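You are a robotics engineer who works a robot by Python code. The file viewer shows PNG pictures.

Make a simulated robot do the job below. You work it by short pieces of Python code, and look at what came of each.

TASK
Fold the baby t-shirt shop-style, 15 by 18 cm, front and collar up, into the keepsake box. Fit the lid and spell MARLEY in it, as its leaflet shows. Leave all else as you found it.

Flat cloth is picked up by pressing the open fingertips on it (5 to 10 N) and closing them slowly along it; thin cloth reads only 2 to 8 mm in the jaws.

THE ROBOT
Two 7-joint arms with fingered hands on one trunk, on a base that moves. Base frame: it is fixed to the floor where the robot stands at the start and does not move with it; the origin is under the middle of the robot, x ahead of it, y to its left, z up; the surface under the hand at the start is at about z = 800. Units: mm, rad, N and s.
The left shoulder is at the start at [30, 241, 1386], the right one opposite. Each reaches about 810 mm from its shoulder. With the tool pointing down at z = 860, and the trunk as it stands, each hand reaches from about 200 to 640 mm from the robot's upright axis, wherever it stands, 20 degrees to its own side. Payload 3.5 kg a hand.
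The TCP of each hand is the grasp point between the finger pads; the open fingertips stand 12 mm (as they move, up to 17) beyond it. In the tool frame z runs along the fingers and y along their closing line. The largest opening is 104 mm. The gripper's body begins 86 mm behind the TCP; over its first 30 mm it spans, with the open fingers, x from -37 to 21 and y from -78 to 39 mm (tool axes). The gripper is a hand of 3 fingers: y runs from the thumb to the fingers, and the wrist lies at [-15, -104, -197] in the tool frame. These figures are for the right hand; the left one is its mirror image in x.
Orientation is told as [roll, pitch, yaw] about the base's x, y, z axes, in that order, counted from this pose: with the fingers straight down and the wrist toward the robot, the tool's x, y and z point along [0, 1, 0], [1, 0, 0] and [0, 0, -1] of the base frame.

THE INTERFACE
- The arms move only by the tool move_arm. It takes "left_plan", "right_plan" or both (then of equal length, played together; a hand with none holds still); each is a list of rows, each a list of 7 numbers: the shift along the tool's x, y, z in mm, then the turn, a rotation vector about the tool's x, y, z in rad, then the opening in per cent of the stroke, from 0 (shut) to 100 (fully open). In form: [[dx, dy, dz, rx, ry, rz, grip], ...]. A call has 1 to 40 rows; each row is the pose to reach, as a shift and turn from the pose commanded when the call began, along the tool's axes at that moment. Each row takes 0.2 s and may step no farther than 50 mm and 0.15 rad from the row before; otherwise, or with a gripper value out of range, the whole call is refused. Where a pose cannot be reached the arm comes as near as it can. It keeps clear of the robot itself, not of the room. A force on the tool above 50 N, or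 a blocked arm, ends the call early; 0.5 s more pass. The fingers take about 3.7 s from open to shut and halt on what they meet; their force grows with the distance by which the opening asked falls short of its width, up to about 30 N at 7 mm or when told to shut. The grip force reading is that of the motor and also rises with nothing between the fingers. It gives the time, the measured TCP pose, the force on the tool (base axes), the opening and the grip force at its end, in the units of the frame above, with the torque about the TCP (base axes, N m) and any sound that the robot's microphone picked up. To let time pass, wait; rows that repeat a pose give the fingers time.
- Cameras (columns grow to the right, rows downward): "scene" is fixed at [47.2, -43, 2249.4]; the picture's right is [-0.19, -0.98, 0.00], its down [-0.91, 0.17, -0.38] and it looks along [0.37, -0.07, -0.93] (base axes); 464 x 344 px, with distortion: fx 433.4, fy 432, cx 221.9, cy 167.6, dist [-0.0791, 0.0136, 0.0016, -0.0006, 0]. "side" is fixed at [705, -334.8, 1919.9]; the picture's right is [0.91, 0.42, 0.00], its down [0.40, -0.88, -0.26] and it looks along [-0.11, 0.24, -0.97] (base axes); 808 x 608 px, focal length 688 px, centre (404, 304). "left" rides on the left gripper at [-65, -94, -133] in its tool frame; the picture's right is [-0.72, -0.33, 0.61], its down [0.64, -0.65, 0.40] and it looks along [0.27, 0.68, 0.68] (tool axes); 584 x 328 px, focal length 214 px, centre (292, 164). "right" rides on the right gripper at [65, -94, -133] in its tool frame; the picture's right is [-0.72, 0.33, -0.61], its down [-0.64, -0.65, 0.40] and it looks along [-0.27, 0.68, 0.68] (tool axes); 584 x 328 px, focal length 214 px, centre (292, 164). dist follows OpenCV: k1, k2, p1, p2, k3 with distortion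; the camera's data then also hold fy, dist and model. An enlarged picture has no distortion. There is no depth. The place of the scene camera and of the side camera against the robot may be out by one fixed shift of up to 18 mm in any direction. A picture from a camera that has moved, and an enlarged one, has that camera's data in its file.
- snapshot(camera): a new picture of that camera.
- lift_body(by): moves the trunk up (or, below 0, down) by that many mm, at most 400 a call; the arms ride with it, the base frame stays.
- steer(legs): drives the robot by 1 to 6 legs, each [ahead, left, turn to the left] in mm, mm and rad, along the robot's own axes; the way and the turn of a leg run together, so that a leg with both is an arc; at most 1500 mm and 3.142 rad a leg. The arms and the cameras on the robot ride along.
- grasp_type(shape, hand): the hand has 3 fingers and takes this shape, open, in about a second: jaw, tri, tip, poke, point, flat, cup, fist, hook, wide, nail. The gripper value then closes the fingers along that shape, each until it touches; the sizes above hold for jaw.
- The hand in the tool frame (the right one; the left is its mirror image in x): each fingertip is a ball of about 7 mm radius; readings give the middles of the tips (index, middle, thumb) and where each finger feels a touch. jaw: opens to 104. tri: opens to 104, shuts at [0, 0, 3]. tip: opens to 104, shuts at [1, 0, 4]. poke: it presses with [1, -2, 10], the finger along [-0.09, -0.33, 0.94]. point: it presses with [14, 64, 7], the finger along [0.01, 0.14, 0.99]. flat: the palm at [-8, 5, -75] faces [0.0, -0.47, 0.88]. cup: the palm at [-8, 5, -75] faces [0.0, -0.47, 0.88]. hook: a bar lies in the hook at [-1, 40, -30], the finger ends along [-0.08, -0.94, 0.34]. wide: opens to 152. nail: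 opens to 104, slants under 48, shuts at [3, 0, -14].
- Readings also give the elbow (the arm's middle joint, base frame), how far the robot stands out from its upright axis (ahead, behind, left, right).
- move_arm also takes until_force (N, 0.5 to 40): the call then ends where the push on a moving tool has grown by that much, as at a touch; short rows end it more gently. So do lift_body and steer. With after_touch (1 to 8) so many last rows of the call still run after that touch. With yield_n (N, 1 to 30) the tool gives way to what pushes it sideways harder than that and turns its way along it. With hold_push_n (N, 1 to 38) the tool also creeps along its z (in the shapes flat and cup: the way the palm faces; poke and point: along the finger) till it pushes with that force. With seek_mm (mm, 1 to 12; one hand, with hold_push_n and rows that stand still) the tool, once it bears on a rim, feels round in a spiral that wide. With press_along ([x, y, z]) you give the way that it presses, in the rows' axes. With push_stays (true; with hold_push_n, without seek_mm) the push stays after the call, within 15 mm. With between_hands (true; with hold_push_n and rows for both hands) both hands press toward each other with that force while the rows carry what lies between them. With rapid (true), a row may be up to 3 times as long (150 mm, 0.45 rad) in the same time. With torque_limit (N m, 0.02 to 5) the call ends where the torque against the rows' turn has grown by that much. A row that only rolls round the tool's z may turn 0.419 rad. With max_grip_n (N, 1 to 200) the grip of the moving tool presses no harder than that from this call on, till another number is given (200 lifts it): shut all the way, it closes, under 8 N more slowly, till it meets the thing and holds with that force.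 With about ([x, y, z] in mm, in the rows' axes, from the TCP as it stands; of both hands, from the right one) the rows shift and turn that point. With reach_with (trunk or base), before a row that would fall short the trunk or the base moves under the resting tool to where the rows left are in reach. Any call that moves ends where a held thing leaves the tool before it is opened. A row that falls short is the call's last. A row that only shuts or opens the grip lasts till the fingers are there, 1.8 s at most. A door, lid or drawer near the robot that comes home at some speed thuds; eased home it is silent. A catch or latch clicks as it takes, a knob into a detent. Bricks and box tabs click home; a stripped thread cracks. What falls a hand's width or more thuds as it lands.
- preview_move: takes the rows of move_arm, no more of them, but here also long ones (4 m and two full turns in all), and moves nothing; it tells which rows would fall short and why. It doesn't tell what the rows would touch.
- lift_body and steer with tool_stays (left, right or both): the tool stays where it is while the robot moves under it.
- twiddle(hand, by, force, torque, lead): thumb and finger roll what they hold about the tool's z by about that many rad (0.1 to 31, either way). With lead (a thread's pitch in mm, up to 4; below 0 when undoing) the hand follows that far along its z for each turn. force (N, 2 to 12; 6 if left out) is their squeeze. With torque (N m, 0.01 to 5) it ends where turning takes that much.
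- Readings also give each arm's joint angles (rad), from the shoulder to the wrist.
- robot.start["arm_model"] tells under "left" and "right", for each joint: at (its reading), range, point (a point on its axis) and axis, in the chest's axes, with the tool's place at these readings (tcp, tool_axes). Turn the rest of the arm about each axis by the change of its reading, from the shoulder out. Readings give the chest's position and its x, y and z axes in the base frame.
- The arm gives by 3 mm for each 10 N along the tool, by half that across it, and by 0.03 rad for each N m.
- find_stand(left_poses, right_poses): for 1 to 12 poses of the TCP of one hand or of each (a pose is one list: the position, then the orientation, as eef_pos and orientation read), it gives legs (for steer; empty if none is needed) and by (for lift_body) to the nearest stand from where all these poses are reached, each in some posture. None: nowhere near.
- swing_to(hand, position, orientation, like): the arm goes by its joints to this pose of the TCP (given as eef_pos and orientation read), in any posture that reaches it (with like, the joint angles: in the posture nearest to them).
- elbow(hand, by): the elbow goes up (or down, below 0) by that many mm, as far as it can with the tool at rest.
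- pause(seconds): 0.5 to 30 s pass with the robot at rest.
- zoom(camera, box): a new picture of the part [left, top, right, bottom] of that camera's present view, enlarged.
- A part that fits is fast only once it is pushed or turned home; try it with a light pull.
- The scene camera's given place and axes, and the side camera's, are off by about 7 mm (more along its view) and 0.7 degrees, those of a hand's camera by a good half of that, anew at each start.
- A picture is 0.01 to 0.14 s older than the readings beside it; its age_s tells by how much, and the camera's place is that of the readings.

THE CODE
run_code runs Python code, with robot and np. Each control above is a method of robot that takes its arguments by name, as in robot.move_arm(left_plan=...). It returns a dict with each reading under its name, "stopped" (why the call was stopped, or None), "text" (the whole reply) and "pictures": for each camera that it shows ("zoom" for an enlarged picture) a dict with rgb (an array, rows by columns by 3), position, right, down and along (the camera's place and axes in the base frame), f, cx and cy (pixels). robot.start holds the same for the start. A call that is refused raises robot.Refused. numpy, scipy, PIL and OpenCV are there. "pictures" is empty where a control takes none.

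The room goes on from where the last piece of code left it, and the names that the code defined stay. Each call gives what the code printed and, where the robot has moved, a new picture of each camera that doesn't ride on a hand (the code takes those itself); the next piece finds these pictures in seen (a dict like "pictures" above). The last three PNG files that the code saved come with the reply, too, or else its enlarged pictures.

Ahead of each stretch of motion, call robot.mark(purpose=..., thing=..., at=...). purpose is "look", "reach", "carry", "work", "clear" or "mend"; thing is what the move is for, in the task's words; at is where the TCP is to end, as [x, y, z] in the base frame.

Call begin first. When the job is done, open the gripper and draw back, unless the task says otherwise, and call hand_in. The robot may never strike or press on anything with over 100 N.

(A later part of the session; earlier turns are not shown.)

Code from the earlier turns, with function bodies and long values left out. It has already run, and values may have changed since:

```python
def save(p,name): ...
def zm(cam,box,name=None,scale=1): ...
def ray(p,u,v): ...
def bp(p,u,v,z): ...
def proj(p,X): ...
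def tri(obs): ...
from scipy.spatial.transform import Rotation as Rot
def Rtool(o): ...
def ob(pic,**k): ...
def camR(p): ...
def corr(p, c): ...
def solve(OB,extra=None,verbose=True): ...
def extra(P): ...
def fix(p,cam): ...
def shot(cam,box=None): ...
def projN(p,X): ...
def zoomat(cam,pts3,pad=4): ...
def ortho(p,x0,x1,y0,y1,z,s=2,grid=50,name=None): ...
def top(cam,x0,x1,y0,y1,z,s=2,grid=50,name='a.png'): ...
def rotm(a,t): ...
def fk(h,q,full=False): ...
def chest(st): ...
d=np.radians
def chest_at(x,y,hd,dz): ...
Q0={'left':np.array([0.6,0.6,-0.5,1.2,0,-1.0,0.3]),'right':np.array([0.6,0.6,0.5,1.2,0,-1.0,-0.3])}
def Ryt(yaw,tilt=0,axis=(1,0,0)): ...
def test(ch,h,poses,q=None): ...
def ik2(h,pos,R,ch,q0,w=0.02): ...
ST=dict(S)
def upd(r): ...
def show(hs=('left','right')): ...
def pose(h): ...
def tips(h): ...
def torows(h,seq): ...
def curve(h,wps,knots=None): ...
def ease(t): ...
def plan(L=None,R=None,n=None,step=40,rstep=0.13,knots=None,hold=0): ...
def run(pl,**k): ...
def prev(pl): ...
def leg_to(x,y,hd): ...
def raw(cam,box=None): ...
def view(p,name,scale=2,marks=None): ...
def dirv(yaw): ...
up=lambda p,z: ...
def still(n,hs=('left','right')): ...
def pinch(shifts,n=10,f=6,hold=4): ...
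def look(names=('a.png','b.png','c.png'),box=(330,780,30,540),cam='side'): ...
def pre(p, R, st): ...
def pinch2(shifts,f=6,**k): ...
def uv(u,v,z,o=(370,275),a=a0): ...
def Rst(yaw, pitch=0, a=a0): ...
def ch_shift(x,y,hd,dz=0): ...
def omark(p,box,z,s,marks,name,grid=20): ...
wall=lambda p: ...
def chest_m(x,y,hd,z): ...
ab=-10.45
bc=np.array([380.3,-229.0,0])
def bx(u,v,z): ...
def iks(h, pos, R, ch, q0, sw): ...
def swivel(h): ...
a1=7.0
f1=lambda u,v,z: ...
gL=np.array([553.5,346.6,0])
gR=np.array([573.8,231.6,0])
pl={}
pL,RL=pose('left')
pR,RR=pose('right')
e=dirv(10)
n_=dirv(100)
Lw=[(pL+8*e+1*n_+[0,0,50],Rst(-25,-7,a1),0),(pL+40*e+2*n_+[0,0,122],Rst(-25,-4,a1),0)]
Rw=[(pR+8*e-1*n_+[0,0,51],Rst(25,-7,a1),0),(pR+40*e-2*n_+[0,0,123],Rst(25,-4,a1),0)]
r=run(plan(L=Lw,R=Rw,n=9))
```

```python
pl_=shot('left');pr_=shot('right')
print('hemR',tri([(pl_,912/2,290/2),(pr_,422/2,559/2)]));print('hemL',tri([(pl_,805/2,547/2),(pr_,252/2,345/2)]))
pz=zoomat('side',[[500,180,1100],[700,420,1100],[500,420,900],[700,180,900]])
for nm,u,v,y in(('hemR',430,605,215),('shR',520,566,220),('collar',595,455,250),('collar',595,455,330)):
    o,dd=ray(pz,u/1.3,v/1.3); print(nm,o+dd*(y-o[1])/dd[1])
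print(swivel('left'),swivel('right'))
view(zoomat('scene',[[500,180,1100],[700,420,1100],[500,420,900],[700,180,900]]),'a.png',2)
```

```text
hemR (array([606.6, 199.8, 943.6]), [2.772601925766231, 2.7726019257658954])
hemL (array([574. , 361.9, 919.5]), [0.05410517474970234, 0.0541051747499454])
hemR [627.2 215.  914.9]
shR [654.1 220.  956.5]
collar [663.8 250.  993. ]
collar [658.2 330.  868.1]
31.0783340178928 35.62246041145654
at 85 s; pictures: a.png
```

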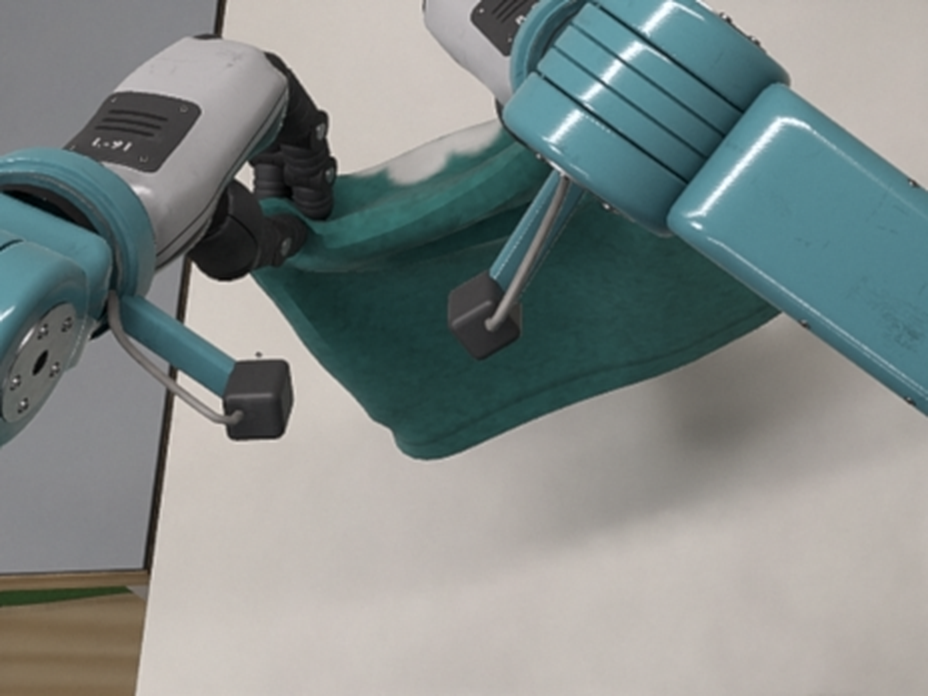

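```python
p,R=pose('right')
for uv_ in [(760,190),(772,150),(776,110),(778,78),(797,45),(798,10),(665,208),(608,175),(570,135),(538,100),(510,60)]:
    o,dd=ray(pl_,uv_[0]/2,uv_[1]/2); t=((p-o)@R[:,0])/(dd@R[:,0]); print(uv_,R.T@(o+t*dd-p))
st3=(10,85,d(-31)); ch=chest_m(*st3,1402)
for h,s in(('left',1),('right',-1)):
    for u,z,pt in((65,1097,-4),(98,985,-4),(10,900,5),(-72,828,12)):
        for sw in ((35,) if h=='left' else (35,55)):
            q,e,w,Ps=iks(h,bx(u,s*55,z),Rst(-s*25,pt,ab),ch,Q0[h],sw)
            rel=Rot.from_euler('z',-st3[2]).apply(Ps[5]-[st3[0],st3[1],0])
            print(h,u,z,'err %.0f sw %.0f'%(e,w),np.round(q,2).tolist(),'elb',Ps[3].round(),'wall %.0f'%wall(Ps[3]),'wrist wall %.0f'%wall(Ps[5]),rel.round())
```

```text
(760, 190) [ 0.  -9.2 11.1]
(772, 150) [  0.  -20.   -8.2]
(776, 110) [  0.  -26.5 -24.8]
(778, 78) [  0.  -30.5 -36.1]
(797, 45) [  0.  -38.  -43.9]
(798, 10) [  0.  -40.8 -53.4]
(665, 208) [-0.  33.1  5.7]
(608, 175) [ -0.   45.1 -24.6]
(570, 135) [  0.   45.8 -50.3]
(538, 100) [ -0.   45.8 -69. ]
(510, 60) [  0.   43.  -85.8]
left 65 1097 err 0 sw 35 [0.79, 0.03, -0.89, 1.55, 0.08, -1.54, 0.81] elb [ 342.  152. 1197.] wall 654 wrist wall 397 [ 405.   14. 1288.]
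left 98 985 err 0 sw 35 [0.72, 0.01, -0.92, 1.18, 0.02, -1.14, 0.83] elb [ 325.  153. 1182.] wall 652 wrist wall 396 [ 436.   26. 1176.]
left 10 900 err 0 sw 35 [0.6, -0.0, -1.04, 1.14, 0.05, -1.09, 0.98] elb [ 295.  164. 1157.] wall 659 wrist wall 398 [ 383.    6. 1104.]
left -72 828 err 0 sw 35 [0.52, -0.05, -1.18, 1.0, 0.08, -0.97, 1.12] elb [ 265.  162. 1143.] wall 653 wrist wall 400 [ 330.  -14. 1039.]
right 65 1097 err 0 sw 35 [0.78, 0.31, -0.57, 1.45, 0.8, -1.26, -0.27] elb [  57. -314. 1206.] wall 151 wrist wall 172 [ 484. -197. 1288.]
right 65 1097 err 0 sw 55 [0.94, 0.47, -0.9, 1.45, 0.99, -1.07, -0.11] elb [  48. -355. 1247.] wall 108 wrist wall 172 [ 484. -197. 1288.]
right 98 985 err 0 sw 35 [0.79, 0.18, -0.64, 0.96, 0.85, -0.91, -0.52] elb [  83. -283. 1203.] wall 185 wrist wall 171 [ 515. -185. 1176.]
right 98 985 err 0 sw 55 [0.91, 0.29, -0.98, 0.96, 1.07, -0.77, -0.39] elb [  82. -312. 1227.] wall 156 wrist wall 171 [ 515. -185. 1176.]
right 10 900 err 0 sw 35 [0.58, 0.24, -0.62, 1.07, 0.79, -0.95, -0.5] elb [  32. -275. 1162.] wall 185 wrist wall 172 [ 462. -205. 1104.]
right 10 900 err 0 sw 55 [0.7, 0.36, -0.96, 1.07, 1.0, -0.81, -0.35] elb [  34. -309. 1187.] wall 151 wrist wall 172 [ 462. -205. 1104.]
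right -72 828 err 0 sw 35 [0.4, 0.27, -0.58, 1.08, 0.76, -0.94, -0.54] elb [ -11. -260. 1138.] wall 193 wrist wall 174 [ 409. -225. 1039.]
right -72 828 err 0 sw 55 [0.53, 0.4, -0.93, 1.08, 0.96, -0.8, -0.39] elb [  -7. -297. 1160.] wall 157 wrist wall 174 [ 409. -225. 1039.]
at 85 s; pictures: none, as the robot has not moved
```

```python
robot.mark(purpose='carry',thing='baby t-shirt',at=[float(x) for x in bx(62,55,1097)])
upd(robot.steer(legs=[leg_to(*st3)])); show(); print(ST['stands out'],wall(ST['right_elbow']))
Lw=[(bx(60,55.5,1097),Rst(-27,-4,ab),0)];Rw=[(bx(60,-55.5,1097),Rst(23,-4,ab),0)]
pl=plan(L=Lw,R=Rw,n=6); t=robot.preview_move(**pl)['text']; print(t)
if t.startswith('every row') and ST['stopped'] is None:
    run(pl); show(); print(wall(ST['right_elbow']))
view(shot('left'),'a.png',2); view(shot('right'),'b.png',2)
view(shot('side',[100,170,400,460]),'c.png',1.4)
```

```text
t 87.6 stopped None base [14.2, 91.6, -0.537] chest [20.3, 85.4, 1402.0]
  left pos [511.8, -146.1, 1098.8] ori [  1.7  -3.5 -53.6] F [-0.4, -1.0, -0.7] gap 2.8 gf 29.9 
     tips [[-6.0, 7.9, 4.2], [9.7, 9.0, 2.8], [0.9, -5.1, 1.6]] elb [361.0, 199.0, 1189.0] q [0.74, 0.16, -0.66, 1.57, 0.34, -1.36, 0.3]
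  right pos [464.6, -246.3, 1097.9] ori [-1.9 -3.2 -3.6] F [0.3, 0.3, -0.6] gap 2.5 gf 29.8 
     tips [[6.5, 10.1, 5.4], [-10.3, 8.2, 4.3], [1.6, -6.3, 2.1]] elb [85.0, -283.0, 1203.0] q [0.8, 0.2, -0.71, 1.5, 0.46, -1.29, 0.24]
[610.0, 240.0, 340.0, 360.0] 185.2356553569464
every row is in reach
left fingertips at the last pose, as now bent (base frame): [[453.0, -194.0, 1093.0], [463.0, -182.0, 1095.0], [446.0, -181.0, 1096.0]]
right fingertips at the last pose, as now bent (base frame): [[438.0, -286.0, 1093.0], [440.0, -302.0, 1094.0], [423.0, -293.0, 1095.0]]
t 89.5 stopped None base [14.1, 91.4, -0.537] chest [20.6, 85.8, 1402.3]
  left pos [449.2, -185.1, 1097.5] ori [  1.9  -3.4 -37.7] F [0.4, -0.8, -0.4] gap 2.8 gf 29.8 
     tips [[-6.0, 7.9, 4.2], [9.7, 9.0, 2.8], [0.9, -5.1, 1.6]] elb [329.0, 151.0, 1187.0] q [0.74, -0.02, -0.83, 1.56, 0.03, -1.54, 0.71]
  right pos [429.6, -294.4, 1097.6] ori [-1.5 -3.6 12.5] F [0.1, 1.1, -0.7] gap 2.5 gf 29.7 
     tips [[6.5, 10.1, 5.4], [-10.3, 8.2, 4.3], [1.6, -6.3, 2.1]] elb [49.0, -324.0, 1212.0] q [0.79, 0.38, -0.64, 1.5, 0.83, -1.22, -0.17]
139.2620164688905
at 90 s; pictures: scene, side, a.png, b.png, c.png
```

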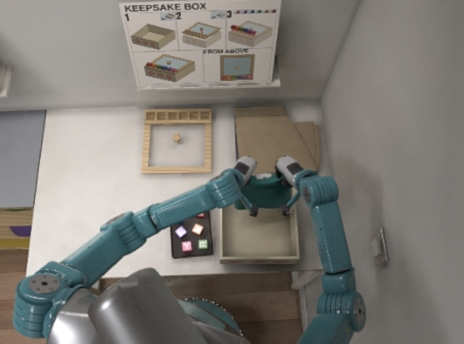

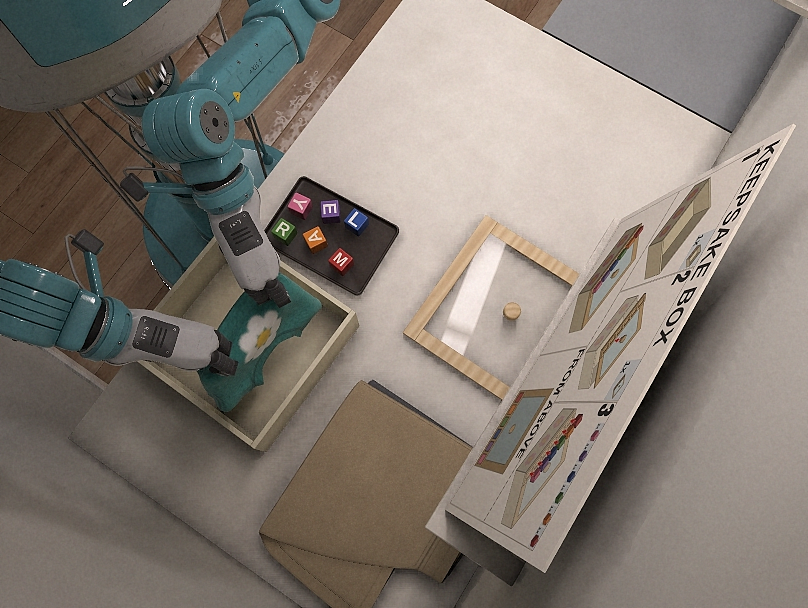

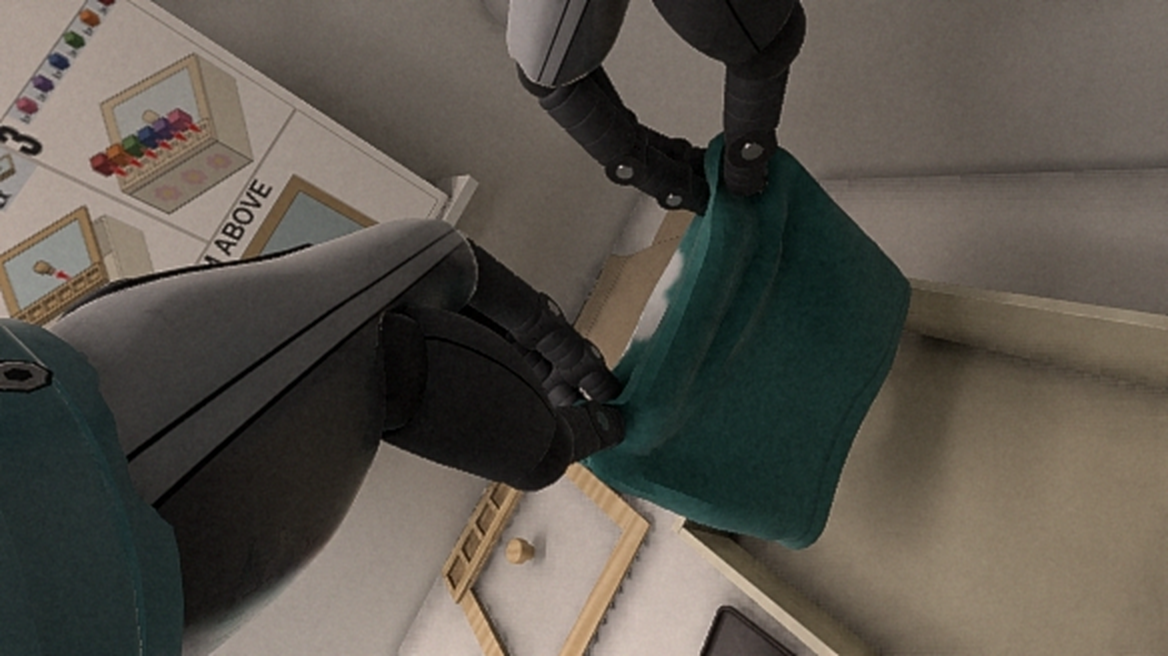

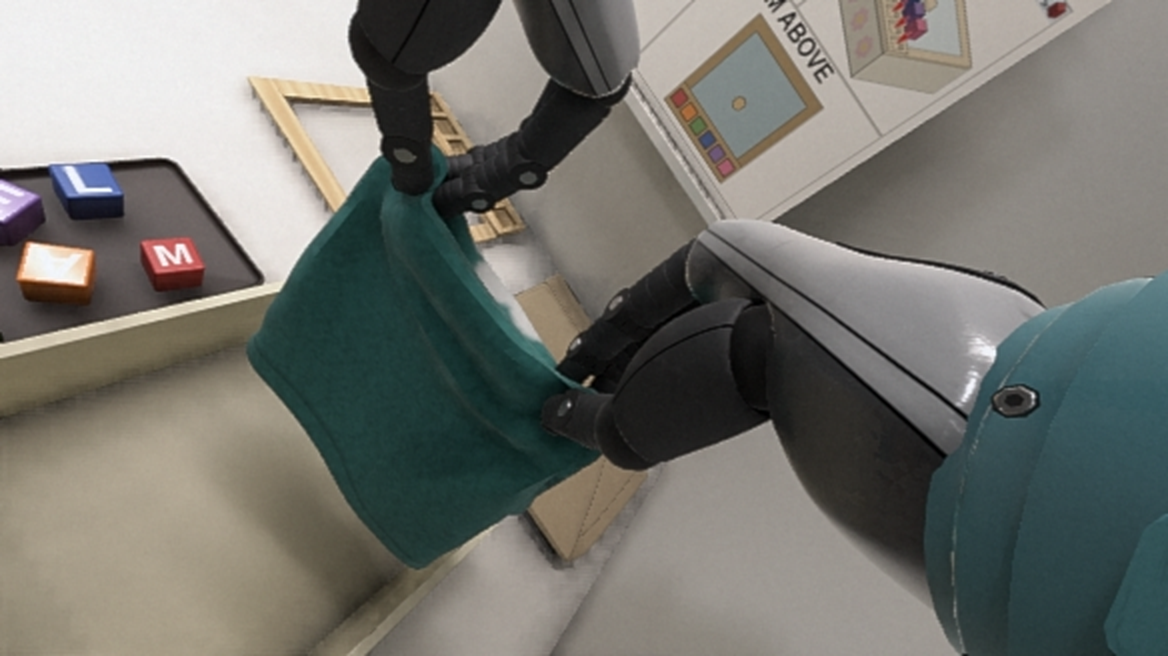

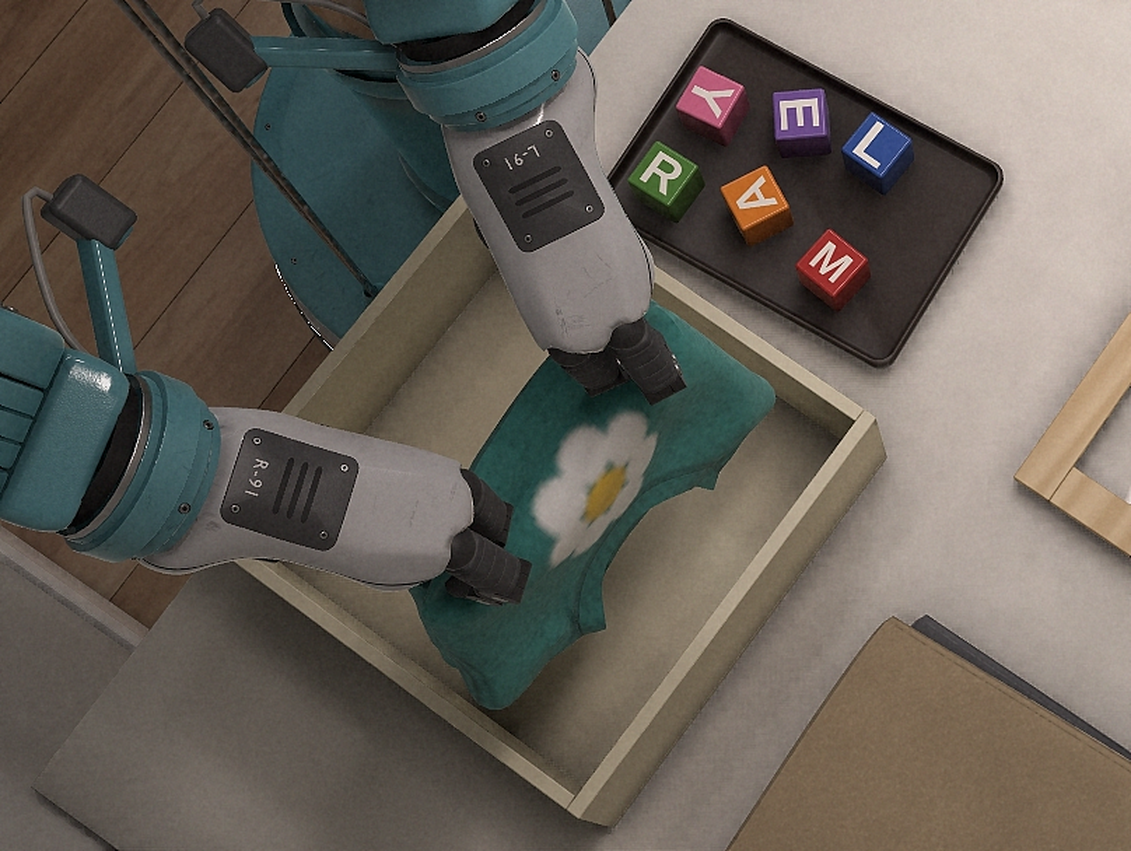

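```python
def tobox(X): X=np.array(X)-bc; return np.array([X@dirv(ab),X@dirv(ab+90),X[2]])
pz=shot('side',[100,170,400,460])
for nm,u,v in(('shL',775,390),('shR',490,708),('neckL',714,489),('neckR',606,630),('daisy',606,490)):
    print(nm,[tobox(bp(pz,u/1.4,v/1.4,z)) for z in (920,950,1000)])
pl_=shot('left');pr_=shot('right')
print('hemR',tobox(tri([(pl_,910/2,290/2),(pr_,415/2,568/2)])[0]));print('hemL',tobox(tri([(pl_,805/2,547/2),(pr_,248/2,350/2)])[0]))
view(shot('side',[180,260,340,430]),'a.png',1.5)
view(shot('scene',[220,155,320,230]),'b.png',2.2)
```

```text
shL [array([ 83.2, 101.9, 920. ]), array([ 90.9,  97.4, 950. ]), array([ 103.8,   90. , 1000. ])]
shR [array([  66.2, -105.7,  920. ]), array([  74.4, -103.9,  950. ]), array([  88.2, -100.9, 1000. ])]
neckL [array([ 89.1,  43.4, 920. ]), array([ 96.6,  40.7, 950. ]), array([ 109.3,   36.2, 1000. ])]
neckR [array([ 88.7, -43.3, 920. ]), array([ 96.3, -43.4, 950. ]), array([ 108.9,  -43.5, 1000. ])]
daisy [array([ 45.2,  11.9, 920. ]), array([ 54.1,  10.2, 950. ]), array([  69. ,    7.3, 1000. ])]
hemR [ 37.5 -97.  932. ]
hemL [ 29.5  71.7 916.8]
at 90 s; pictures: a.png, b.png
```

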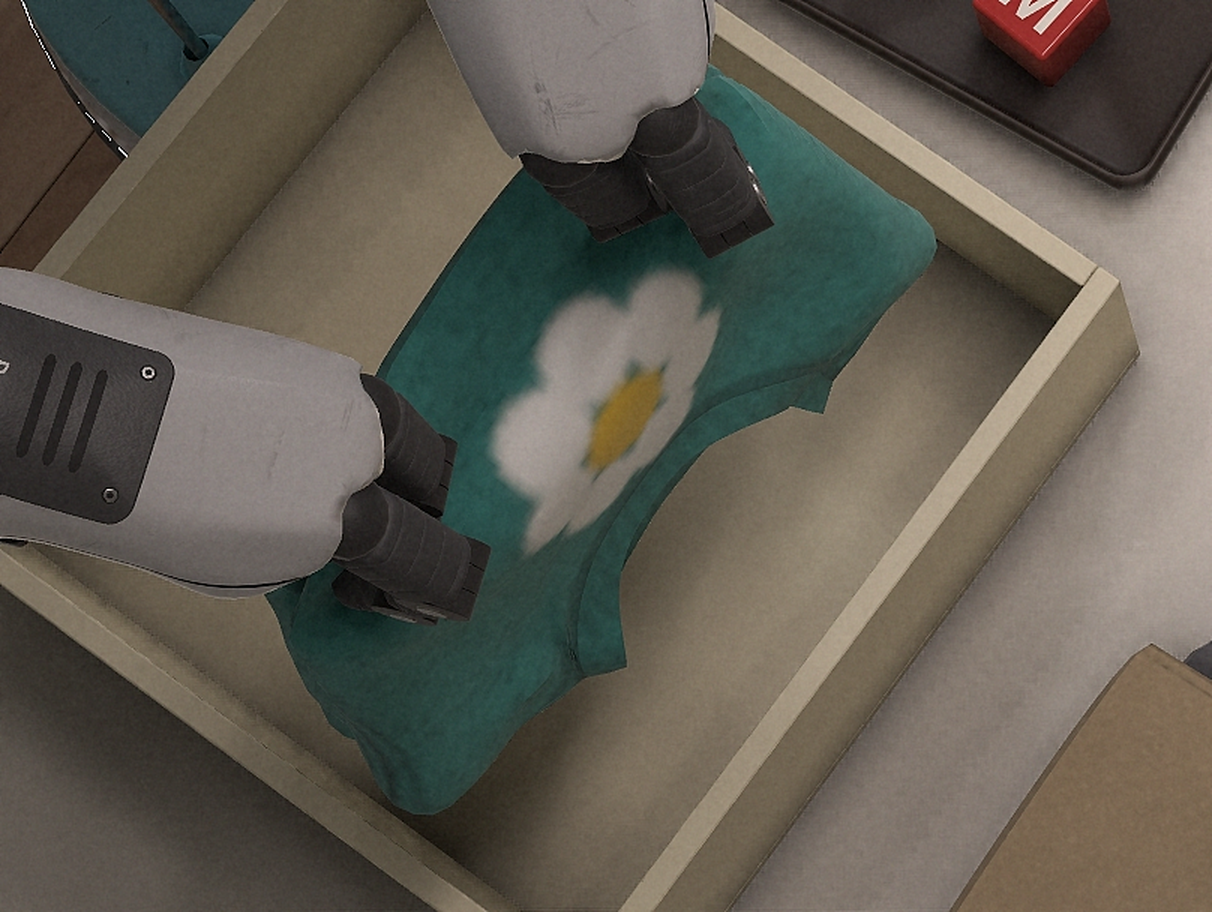

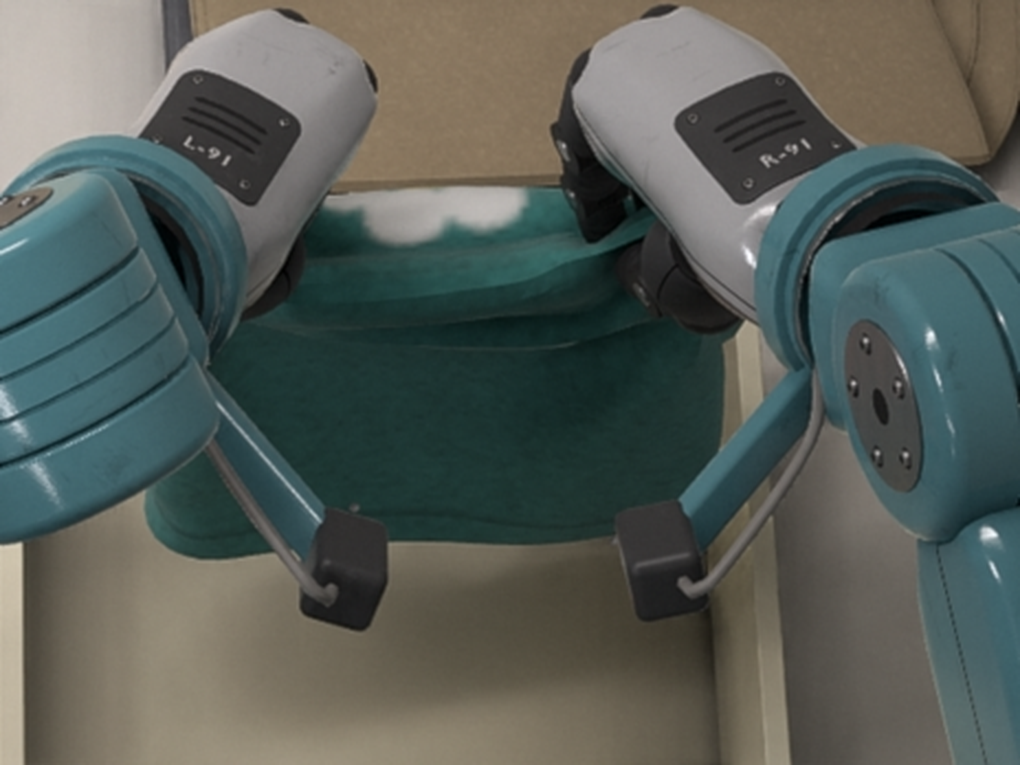

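```python
robot.mark(purpose='mend',thing='baby t-shirt',at=[630,335,985])
st4=(50,280,0.0)
upd(robot.steer(legs=[leg_to(*st4)])); show()
Lw=[([625,335.5,1097],Rst(-27,-4,0),0)];Rw=[([625,224.5,1097],Rst(23,-4,0),0)]
pl=plan(L=Lw,R=Rw,n=6); t=robot.preview_move(**pl)['text']; print(t)
if t.startswith('every row') and ST['stopped'] is None:
    run(pl); upd(robot.lift_body(by=-108)); show()
view(shot('left'),'a.png',2); view(shot('right'),'b.png',2)
view(zoomat('side',[[540,160,1000],[720,420,1000],[540,420,800],[720,160,800]]),'c.png',1.3)
```

```text
t 92.2 stopped None base [53.2, 274.8, -0.011] chest [58.5, 277.6, 1402.3]
  left pos [565.6, 258.7, 1097.0] ori [ 1.9 -3.6 -7.2] F [0.4, -0.7, 0.3] gap 2.5 gf 29.9 
     tips [[-6.0, 7.9, 4.2], [9.4, 8.2, 4.6], [0.9, -5.1, 1.6]] elb [293.0, 488.0, 1186.0] q [0.73, -0.02, -0.83, 1.56, 0.02, -1.54, 0.72]
  right pos [603.1, 153.8, 1097.8] ori [-1.5 -3.5 42.5] F [0.0, 0.7, -0.3] gap 2.5 gf 29.9 
     tips [[6.5, 10.1, 5.4], [-10.4, 7.8, 3.1], [2.7, -6.0, 2.3]] elb [289.0, -64.0, 1212.0] q [0.79, 0.38, -0.64, 1.5, 0.83, -1.22, -0.17]
every row is in reach
left fingertips at the last pose, as now bent (base frame): [[630.0, 326.0, 1093.0], [638.0, 340.0, 1094.0], [621.0, 338.0, 1096.0]]
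right fingertips at the last pose, as now bent (base frame): [[632.0, 233.0, 1092.0], [637.0, 218.0, 1095.0], [619.0, 224.0, 1094.0]]
t 96.2 stopped None base [53.2, 275.1, -0.011] chest [73.9, 277.1, 1294.2]
  left pos [625.1, 335.5, 990.3] ori [  1.7  -3.5 -27.1] F [-0.5, -1.6, -0.4] gap 2.5 gf 30.0 
     tips [[-6.0, 7.9, 4.2], [9.4, 8.2, 4.6], [0.9, -5.1, 1.6]] elb [312.0, 546.0, 1081.0] q [0.78, 0.16, -0.6, 1.53, 0.39, -1.33, 0.17]
  right pos [625.1, 224.7, 990.3] ori [-1.4 -3.7 23.1] F [0.1, 0.4, -0.7] gap 2.2 gf 30.1 
     tips [[6.5, 10.1, 5.4], [-10.4, 7.8, 3.1], [2.7, -6.0, 2.3]] elb [305.0, 24.0, 1079.0] q [0.78, 0.08, -0.59, 1.5, 0.3, -1.35, 0.21]
at 98 s; pictures: scene, side, a.png, b.png, c.png
```

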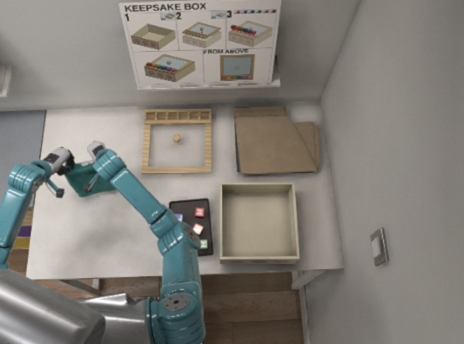

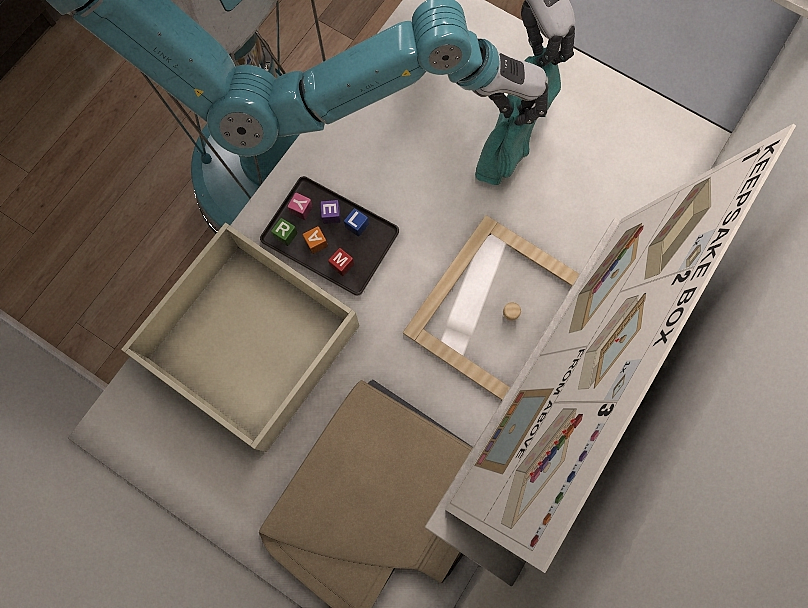

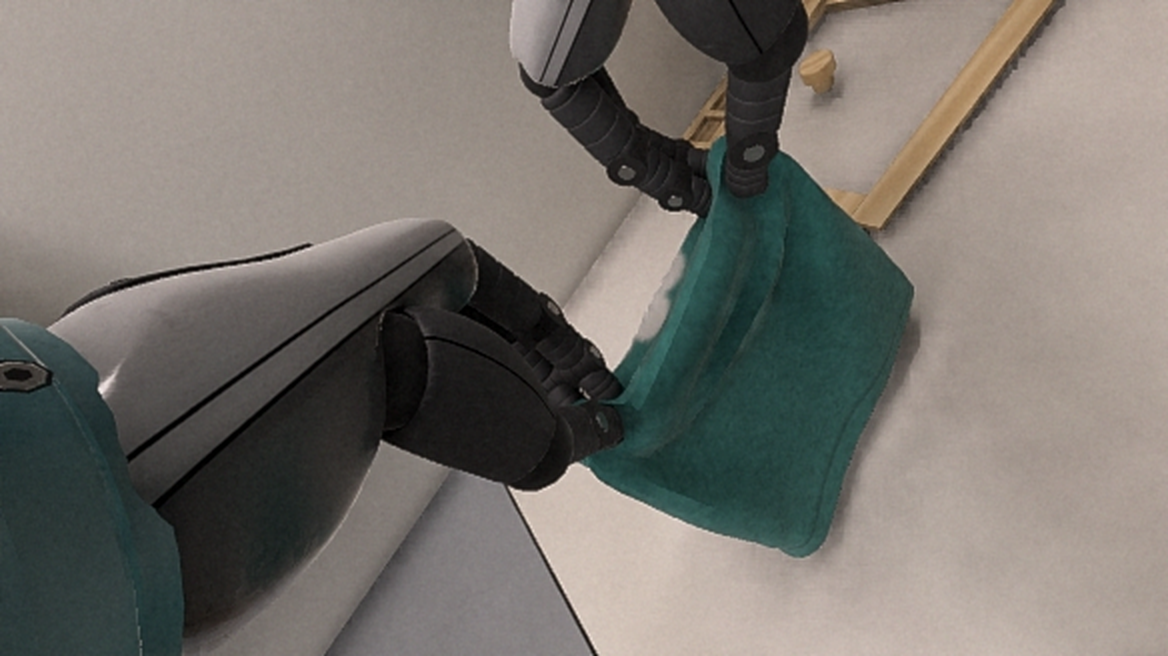

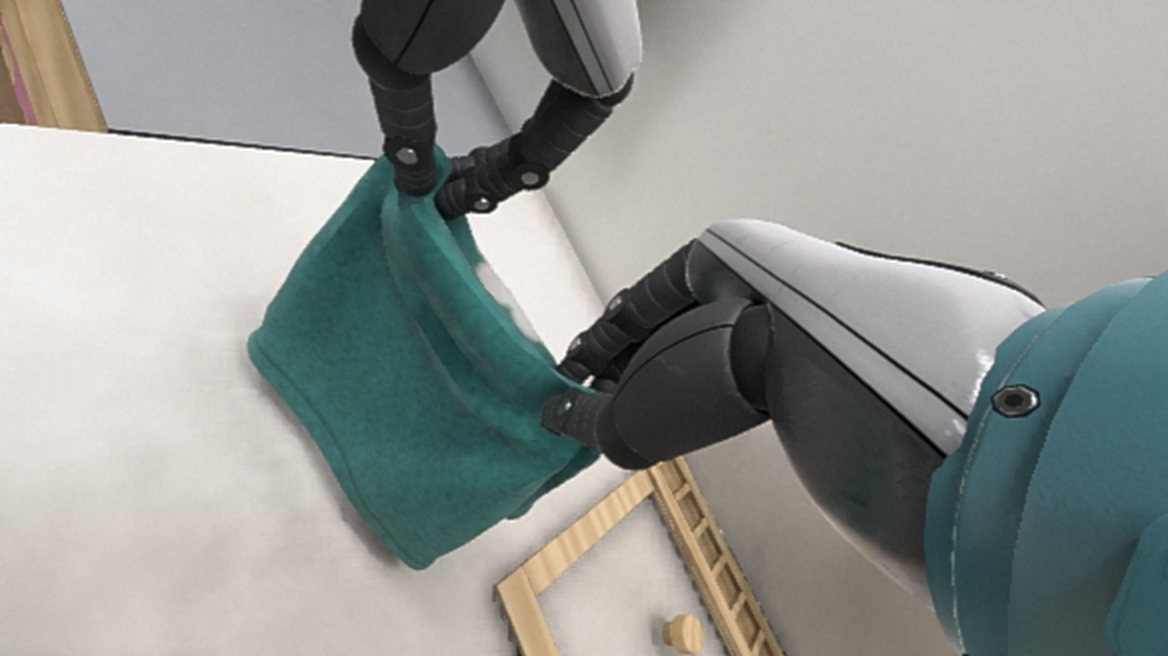

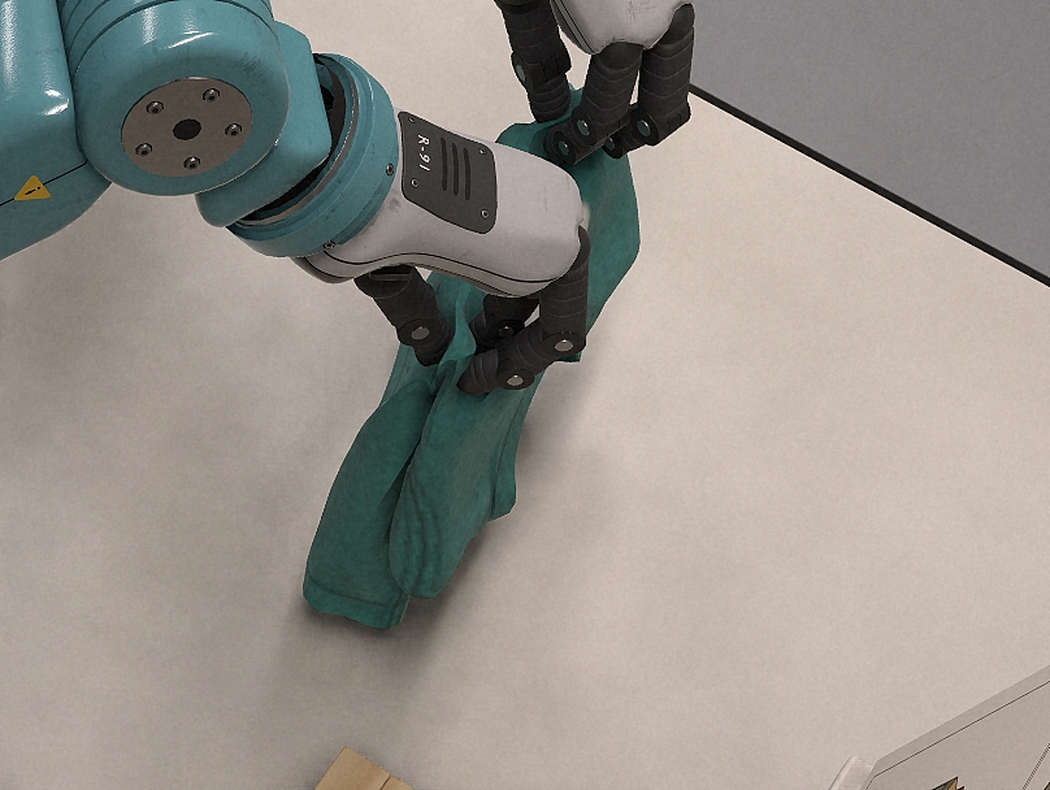

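```python
path=[(606,976,-5),(556,925,-9),(500,868,-14),(458,824,-18)]
Lw=[([x,335.5,z],Rst(-27,p,0),0) for x,z,p in path];Rw=[([x,224.5,z],Rst(23,p,0),0) for x,z,p in path]
pl=plan(L=Lw,R=Rw,n=16); t=robot.preview_move(**pl)['text']; print(t)
if t.startswith('every row'):
    robot.mark(purpose='mend',thing='baby t-shirt',at=[458,335.5,824])
    run(pl); show()
    top('side',400,680,140,420,812,3,20,'a.png'); top('scene',400,680,140,420,812,3,20,'b.png'); view(shot('right'),'c.png',2)
```

```text
every row is in reach
left fingertips at the last pose, as now bent (base frame): [[464.0, 326.0, 820.0], [471.0, 340.0, 822.0], [455.0, 338.0, 820.0]]
right fingertips at the last pose, as now bent (base frame): [[466.0, 233.0, 820.0], [470.0, 217.0, 823.0], [453.0, 224.0, 818.0]]
t 101.1 stopped None base [53.2, 275.1, -0.011] chest [74.4, 277.0, 1294.6]
  left pos [458.0, 334.7, 823.1] ori [  8.5 -16.  -28. ] F [2.1, -0.7, 0.6] gap 2.5 gf 30.3 
     tips [[-5.2, 8.0, 4.0], [9.4, 8.2, 4.6], [0.9, -5.1, 1.6]] elb [115.0, 590.0, 1000.0] q [0.05, 0.31, -0.75, 1.84, -0.3, -0.8, 0.48]
  right pos [458.7, 224.4, 822.8] ori [ -7.3 -16.6  24. ] F [1.8, 0.4, -0.4] gap 2.0 gf 29.8 
     tips [[6.5, 10.1, 5.4], [-11.6, 7.0, 4.4], [2.7, -6.0, 2.3]] elb [119.0, -33.0, 1000.0] q [0.1, 0.3, -0.82, 1.81, -0.37, -0.84, 0.61]
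at 103 s; pictures: scene, side, a.png, b.png, c.png
```

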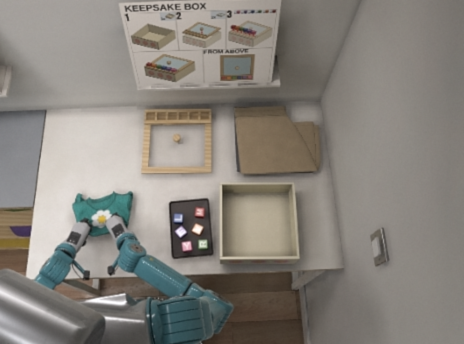

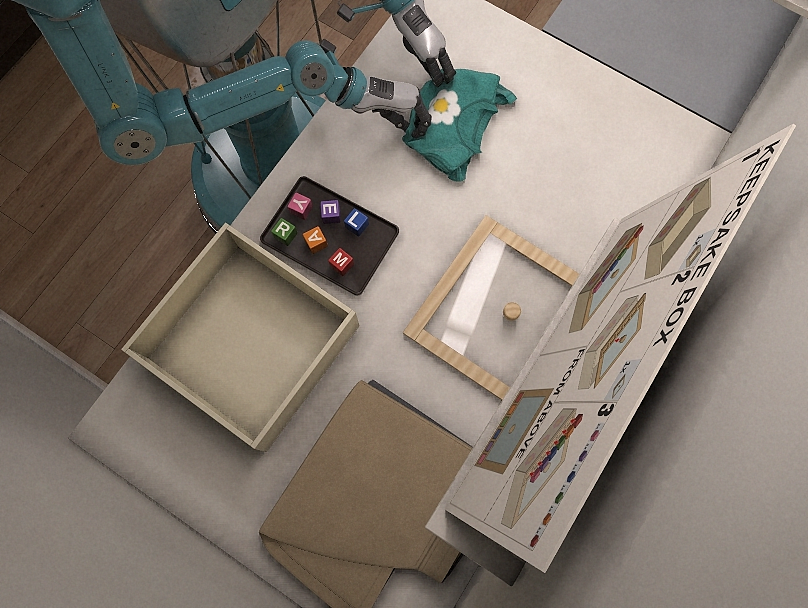

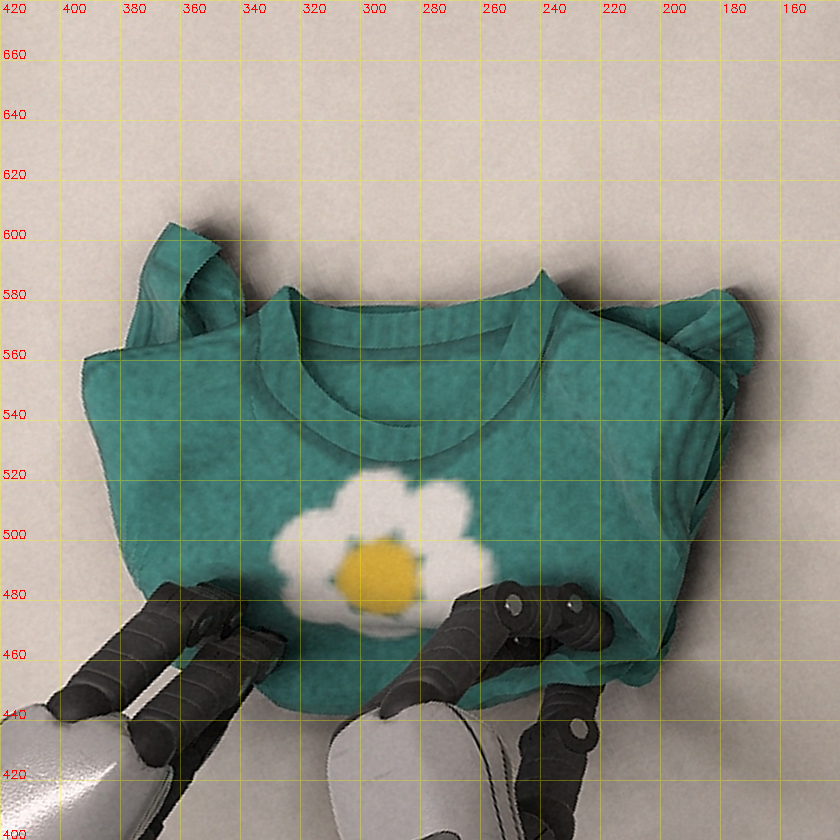

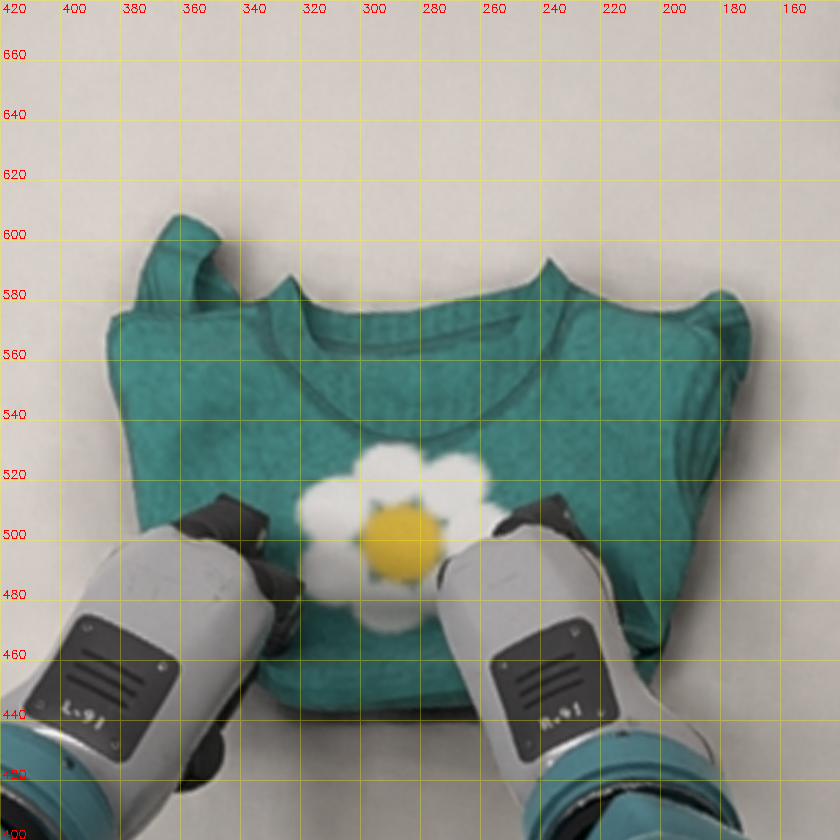

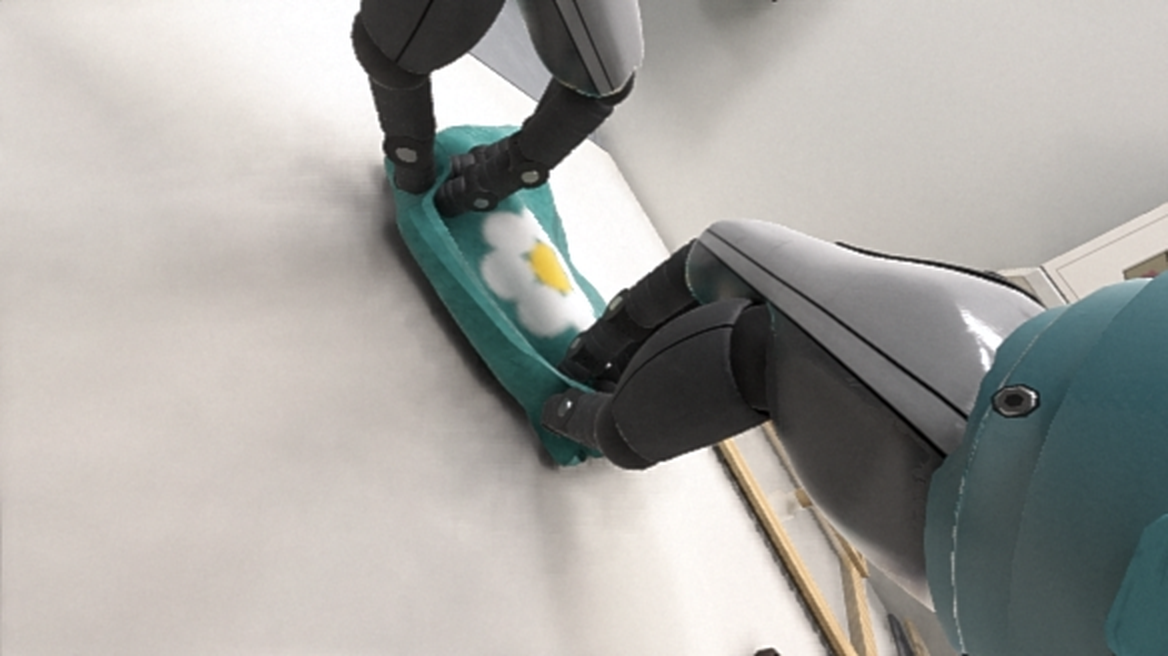

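```python
path=[(466,880,-8),(450,955,2),(392,1000,10)]
Lw=[([x,335.5,z],Rst(-27,p,0),0) for x,z,p in path];Rw=[([x,224.5,z],Rst(23,p,0),0) for x,z,p in path]
pl=plan(L=Lw,R=Rw,n=12); t=robot.preview_move(**pl)['text']; print(t)
```

```text
every row is in reach
left fingertips at the last pose, as now bent (base frame): [[396.0, 328.0, 994.0], [404.0, 341.0, 993.0], [388.0, 339.0, 999.0]]
right fingertips at the last pose, as now bent (base frame): [[397.0, 234.0, 994.0], [402.0, 217.0, 994.0], [385.0, 225.0, 999.0]]
at 106 s; pictures: scene, side
```

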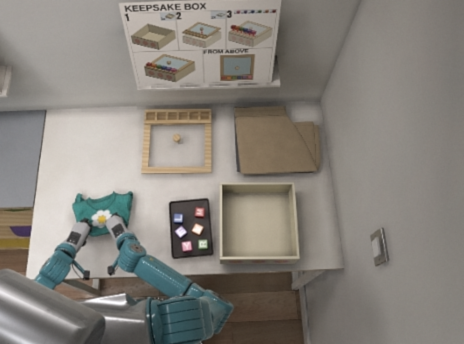

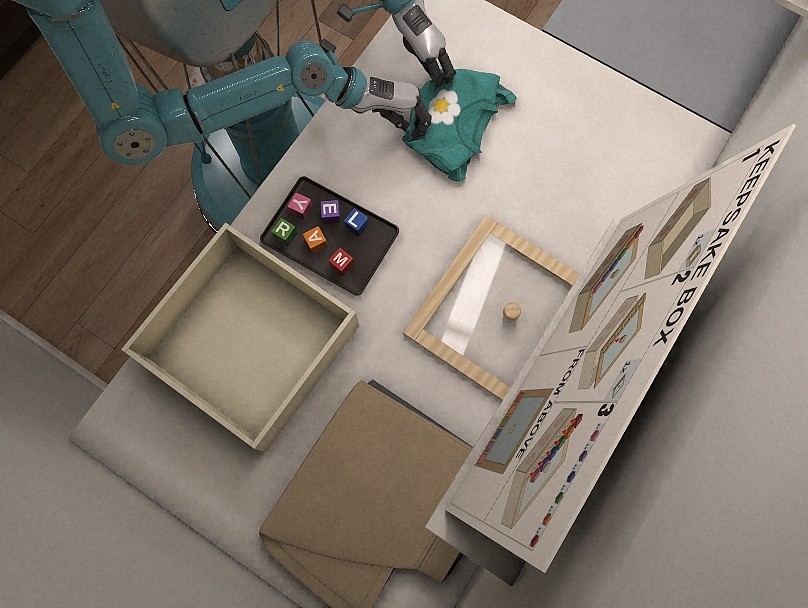

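```python
robot.mark(purpose='mend',thing='baby t-shirt',at=[550,335.5,826])
run(pl); show()
view(shot('left'),'a.png',2); view(shot('right'),'b.png',2)
view(zoomat('side',[[320,160,900],[480,420,900],[320,420,800],[480,160,800]]),'c.png',1.3)
```

```text
t 108.9 stopped None base [53.2, 275.1, -0.011] chest [74.7, 276.9, 1293.9]
  left pos [392.3, 336.3, 999.0] ori [ -4.4   9.  -27.4] F [-0.2, -2.5, 0.2] gap 2.2 gf 30.4 
     tips [[-5.2, 8.0, 4.0], [10.1, 8.8, 3.0], [0.9, -5.1, 1.6]] elb [222.0, 566.0, 1020.0] q [0.42, 0.22, -0.64, 2.32, 0.37, -1.93, 0.46]
  right pos [391.5, 224.7, 999.8] ori [ 3.9  9.3 23.2] F [-0.8, -0.5, 0.9] gap 1.8 gf 30.1 
     tips [[6.0, 10.0, 3.9], [-11.1, 7.1, 3.1], [1.6, -5.9, 2.1]] elb [230.0, -14.0, 1028.0] q [0.48, 0.22, -0.74, 2.29, 0.35, -1.94, 0.59]
at 110 s; pictures: scene, side, a.png, b.png, c.png
```

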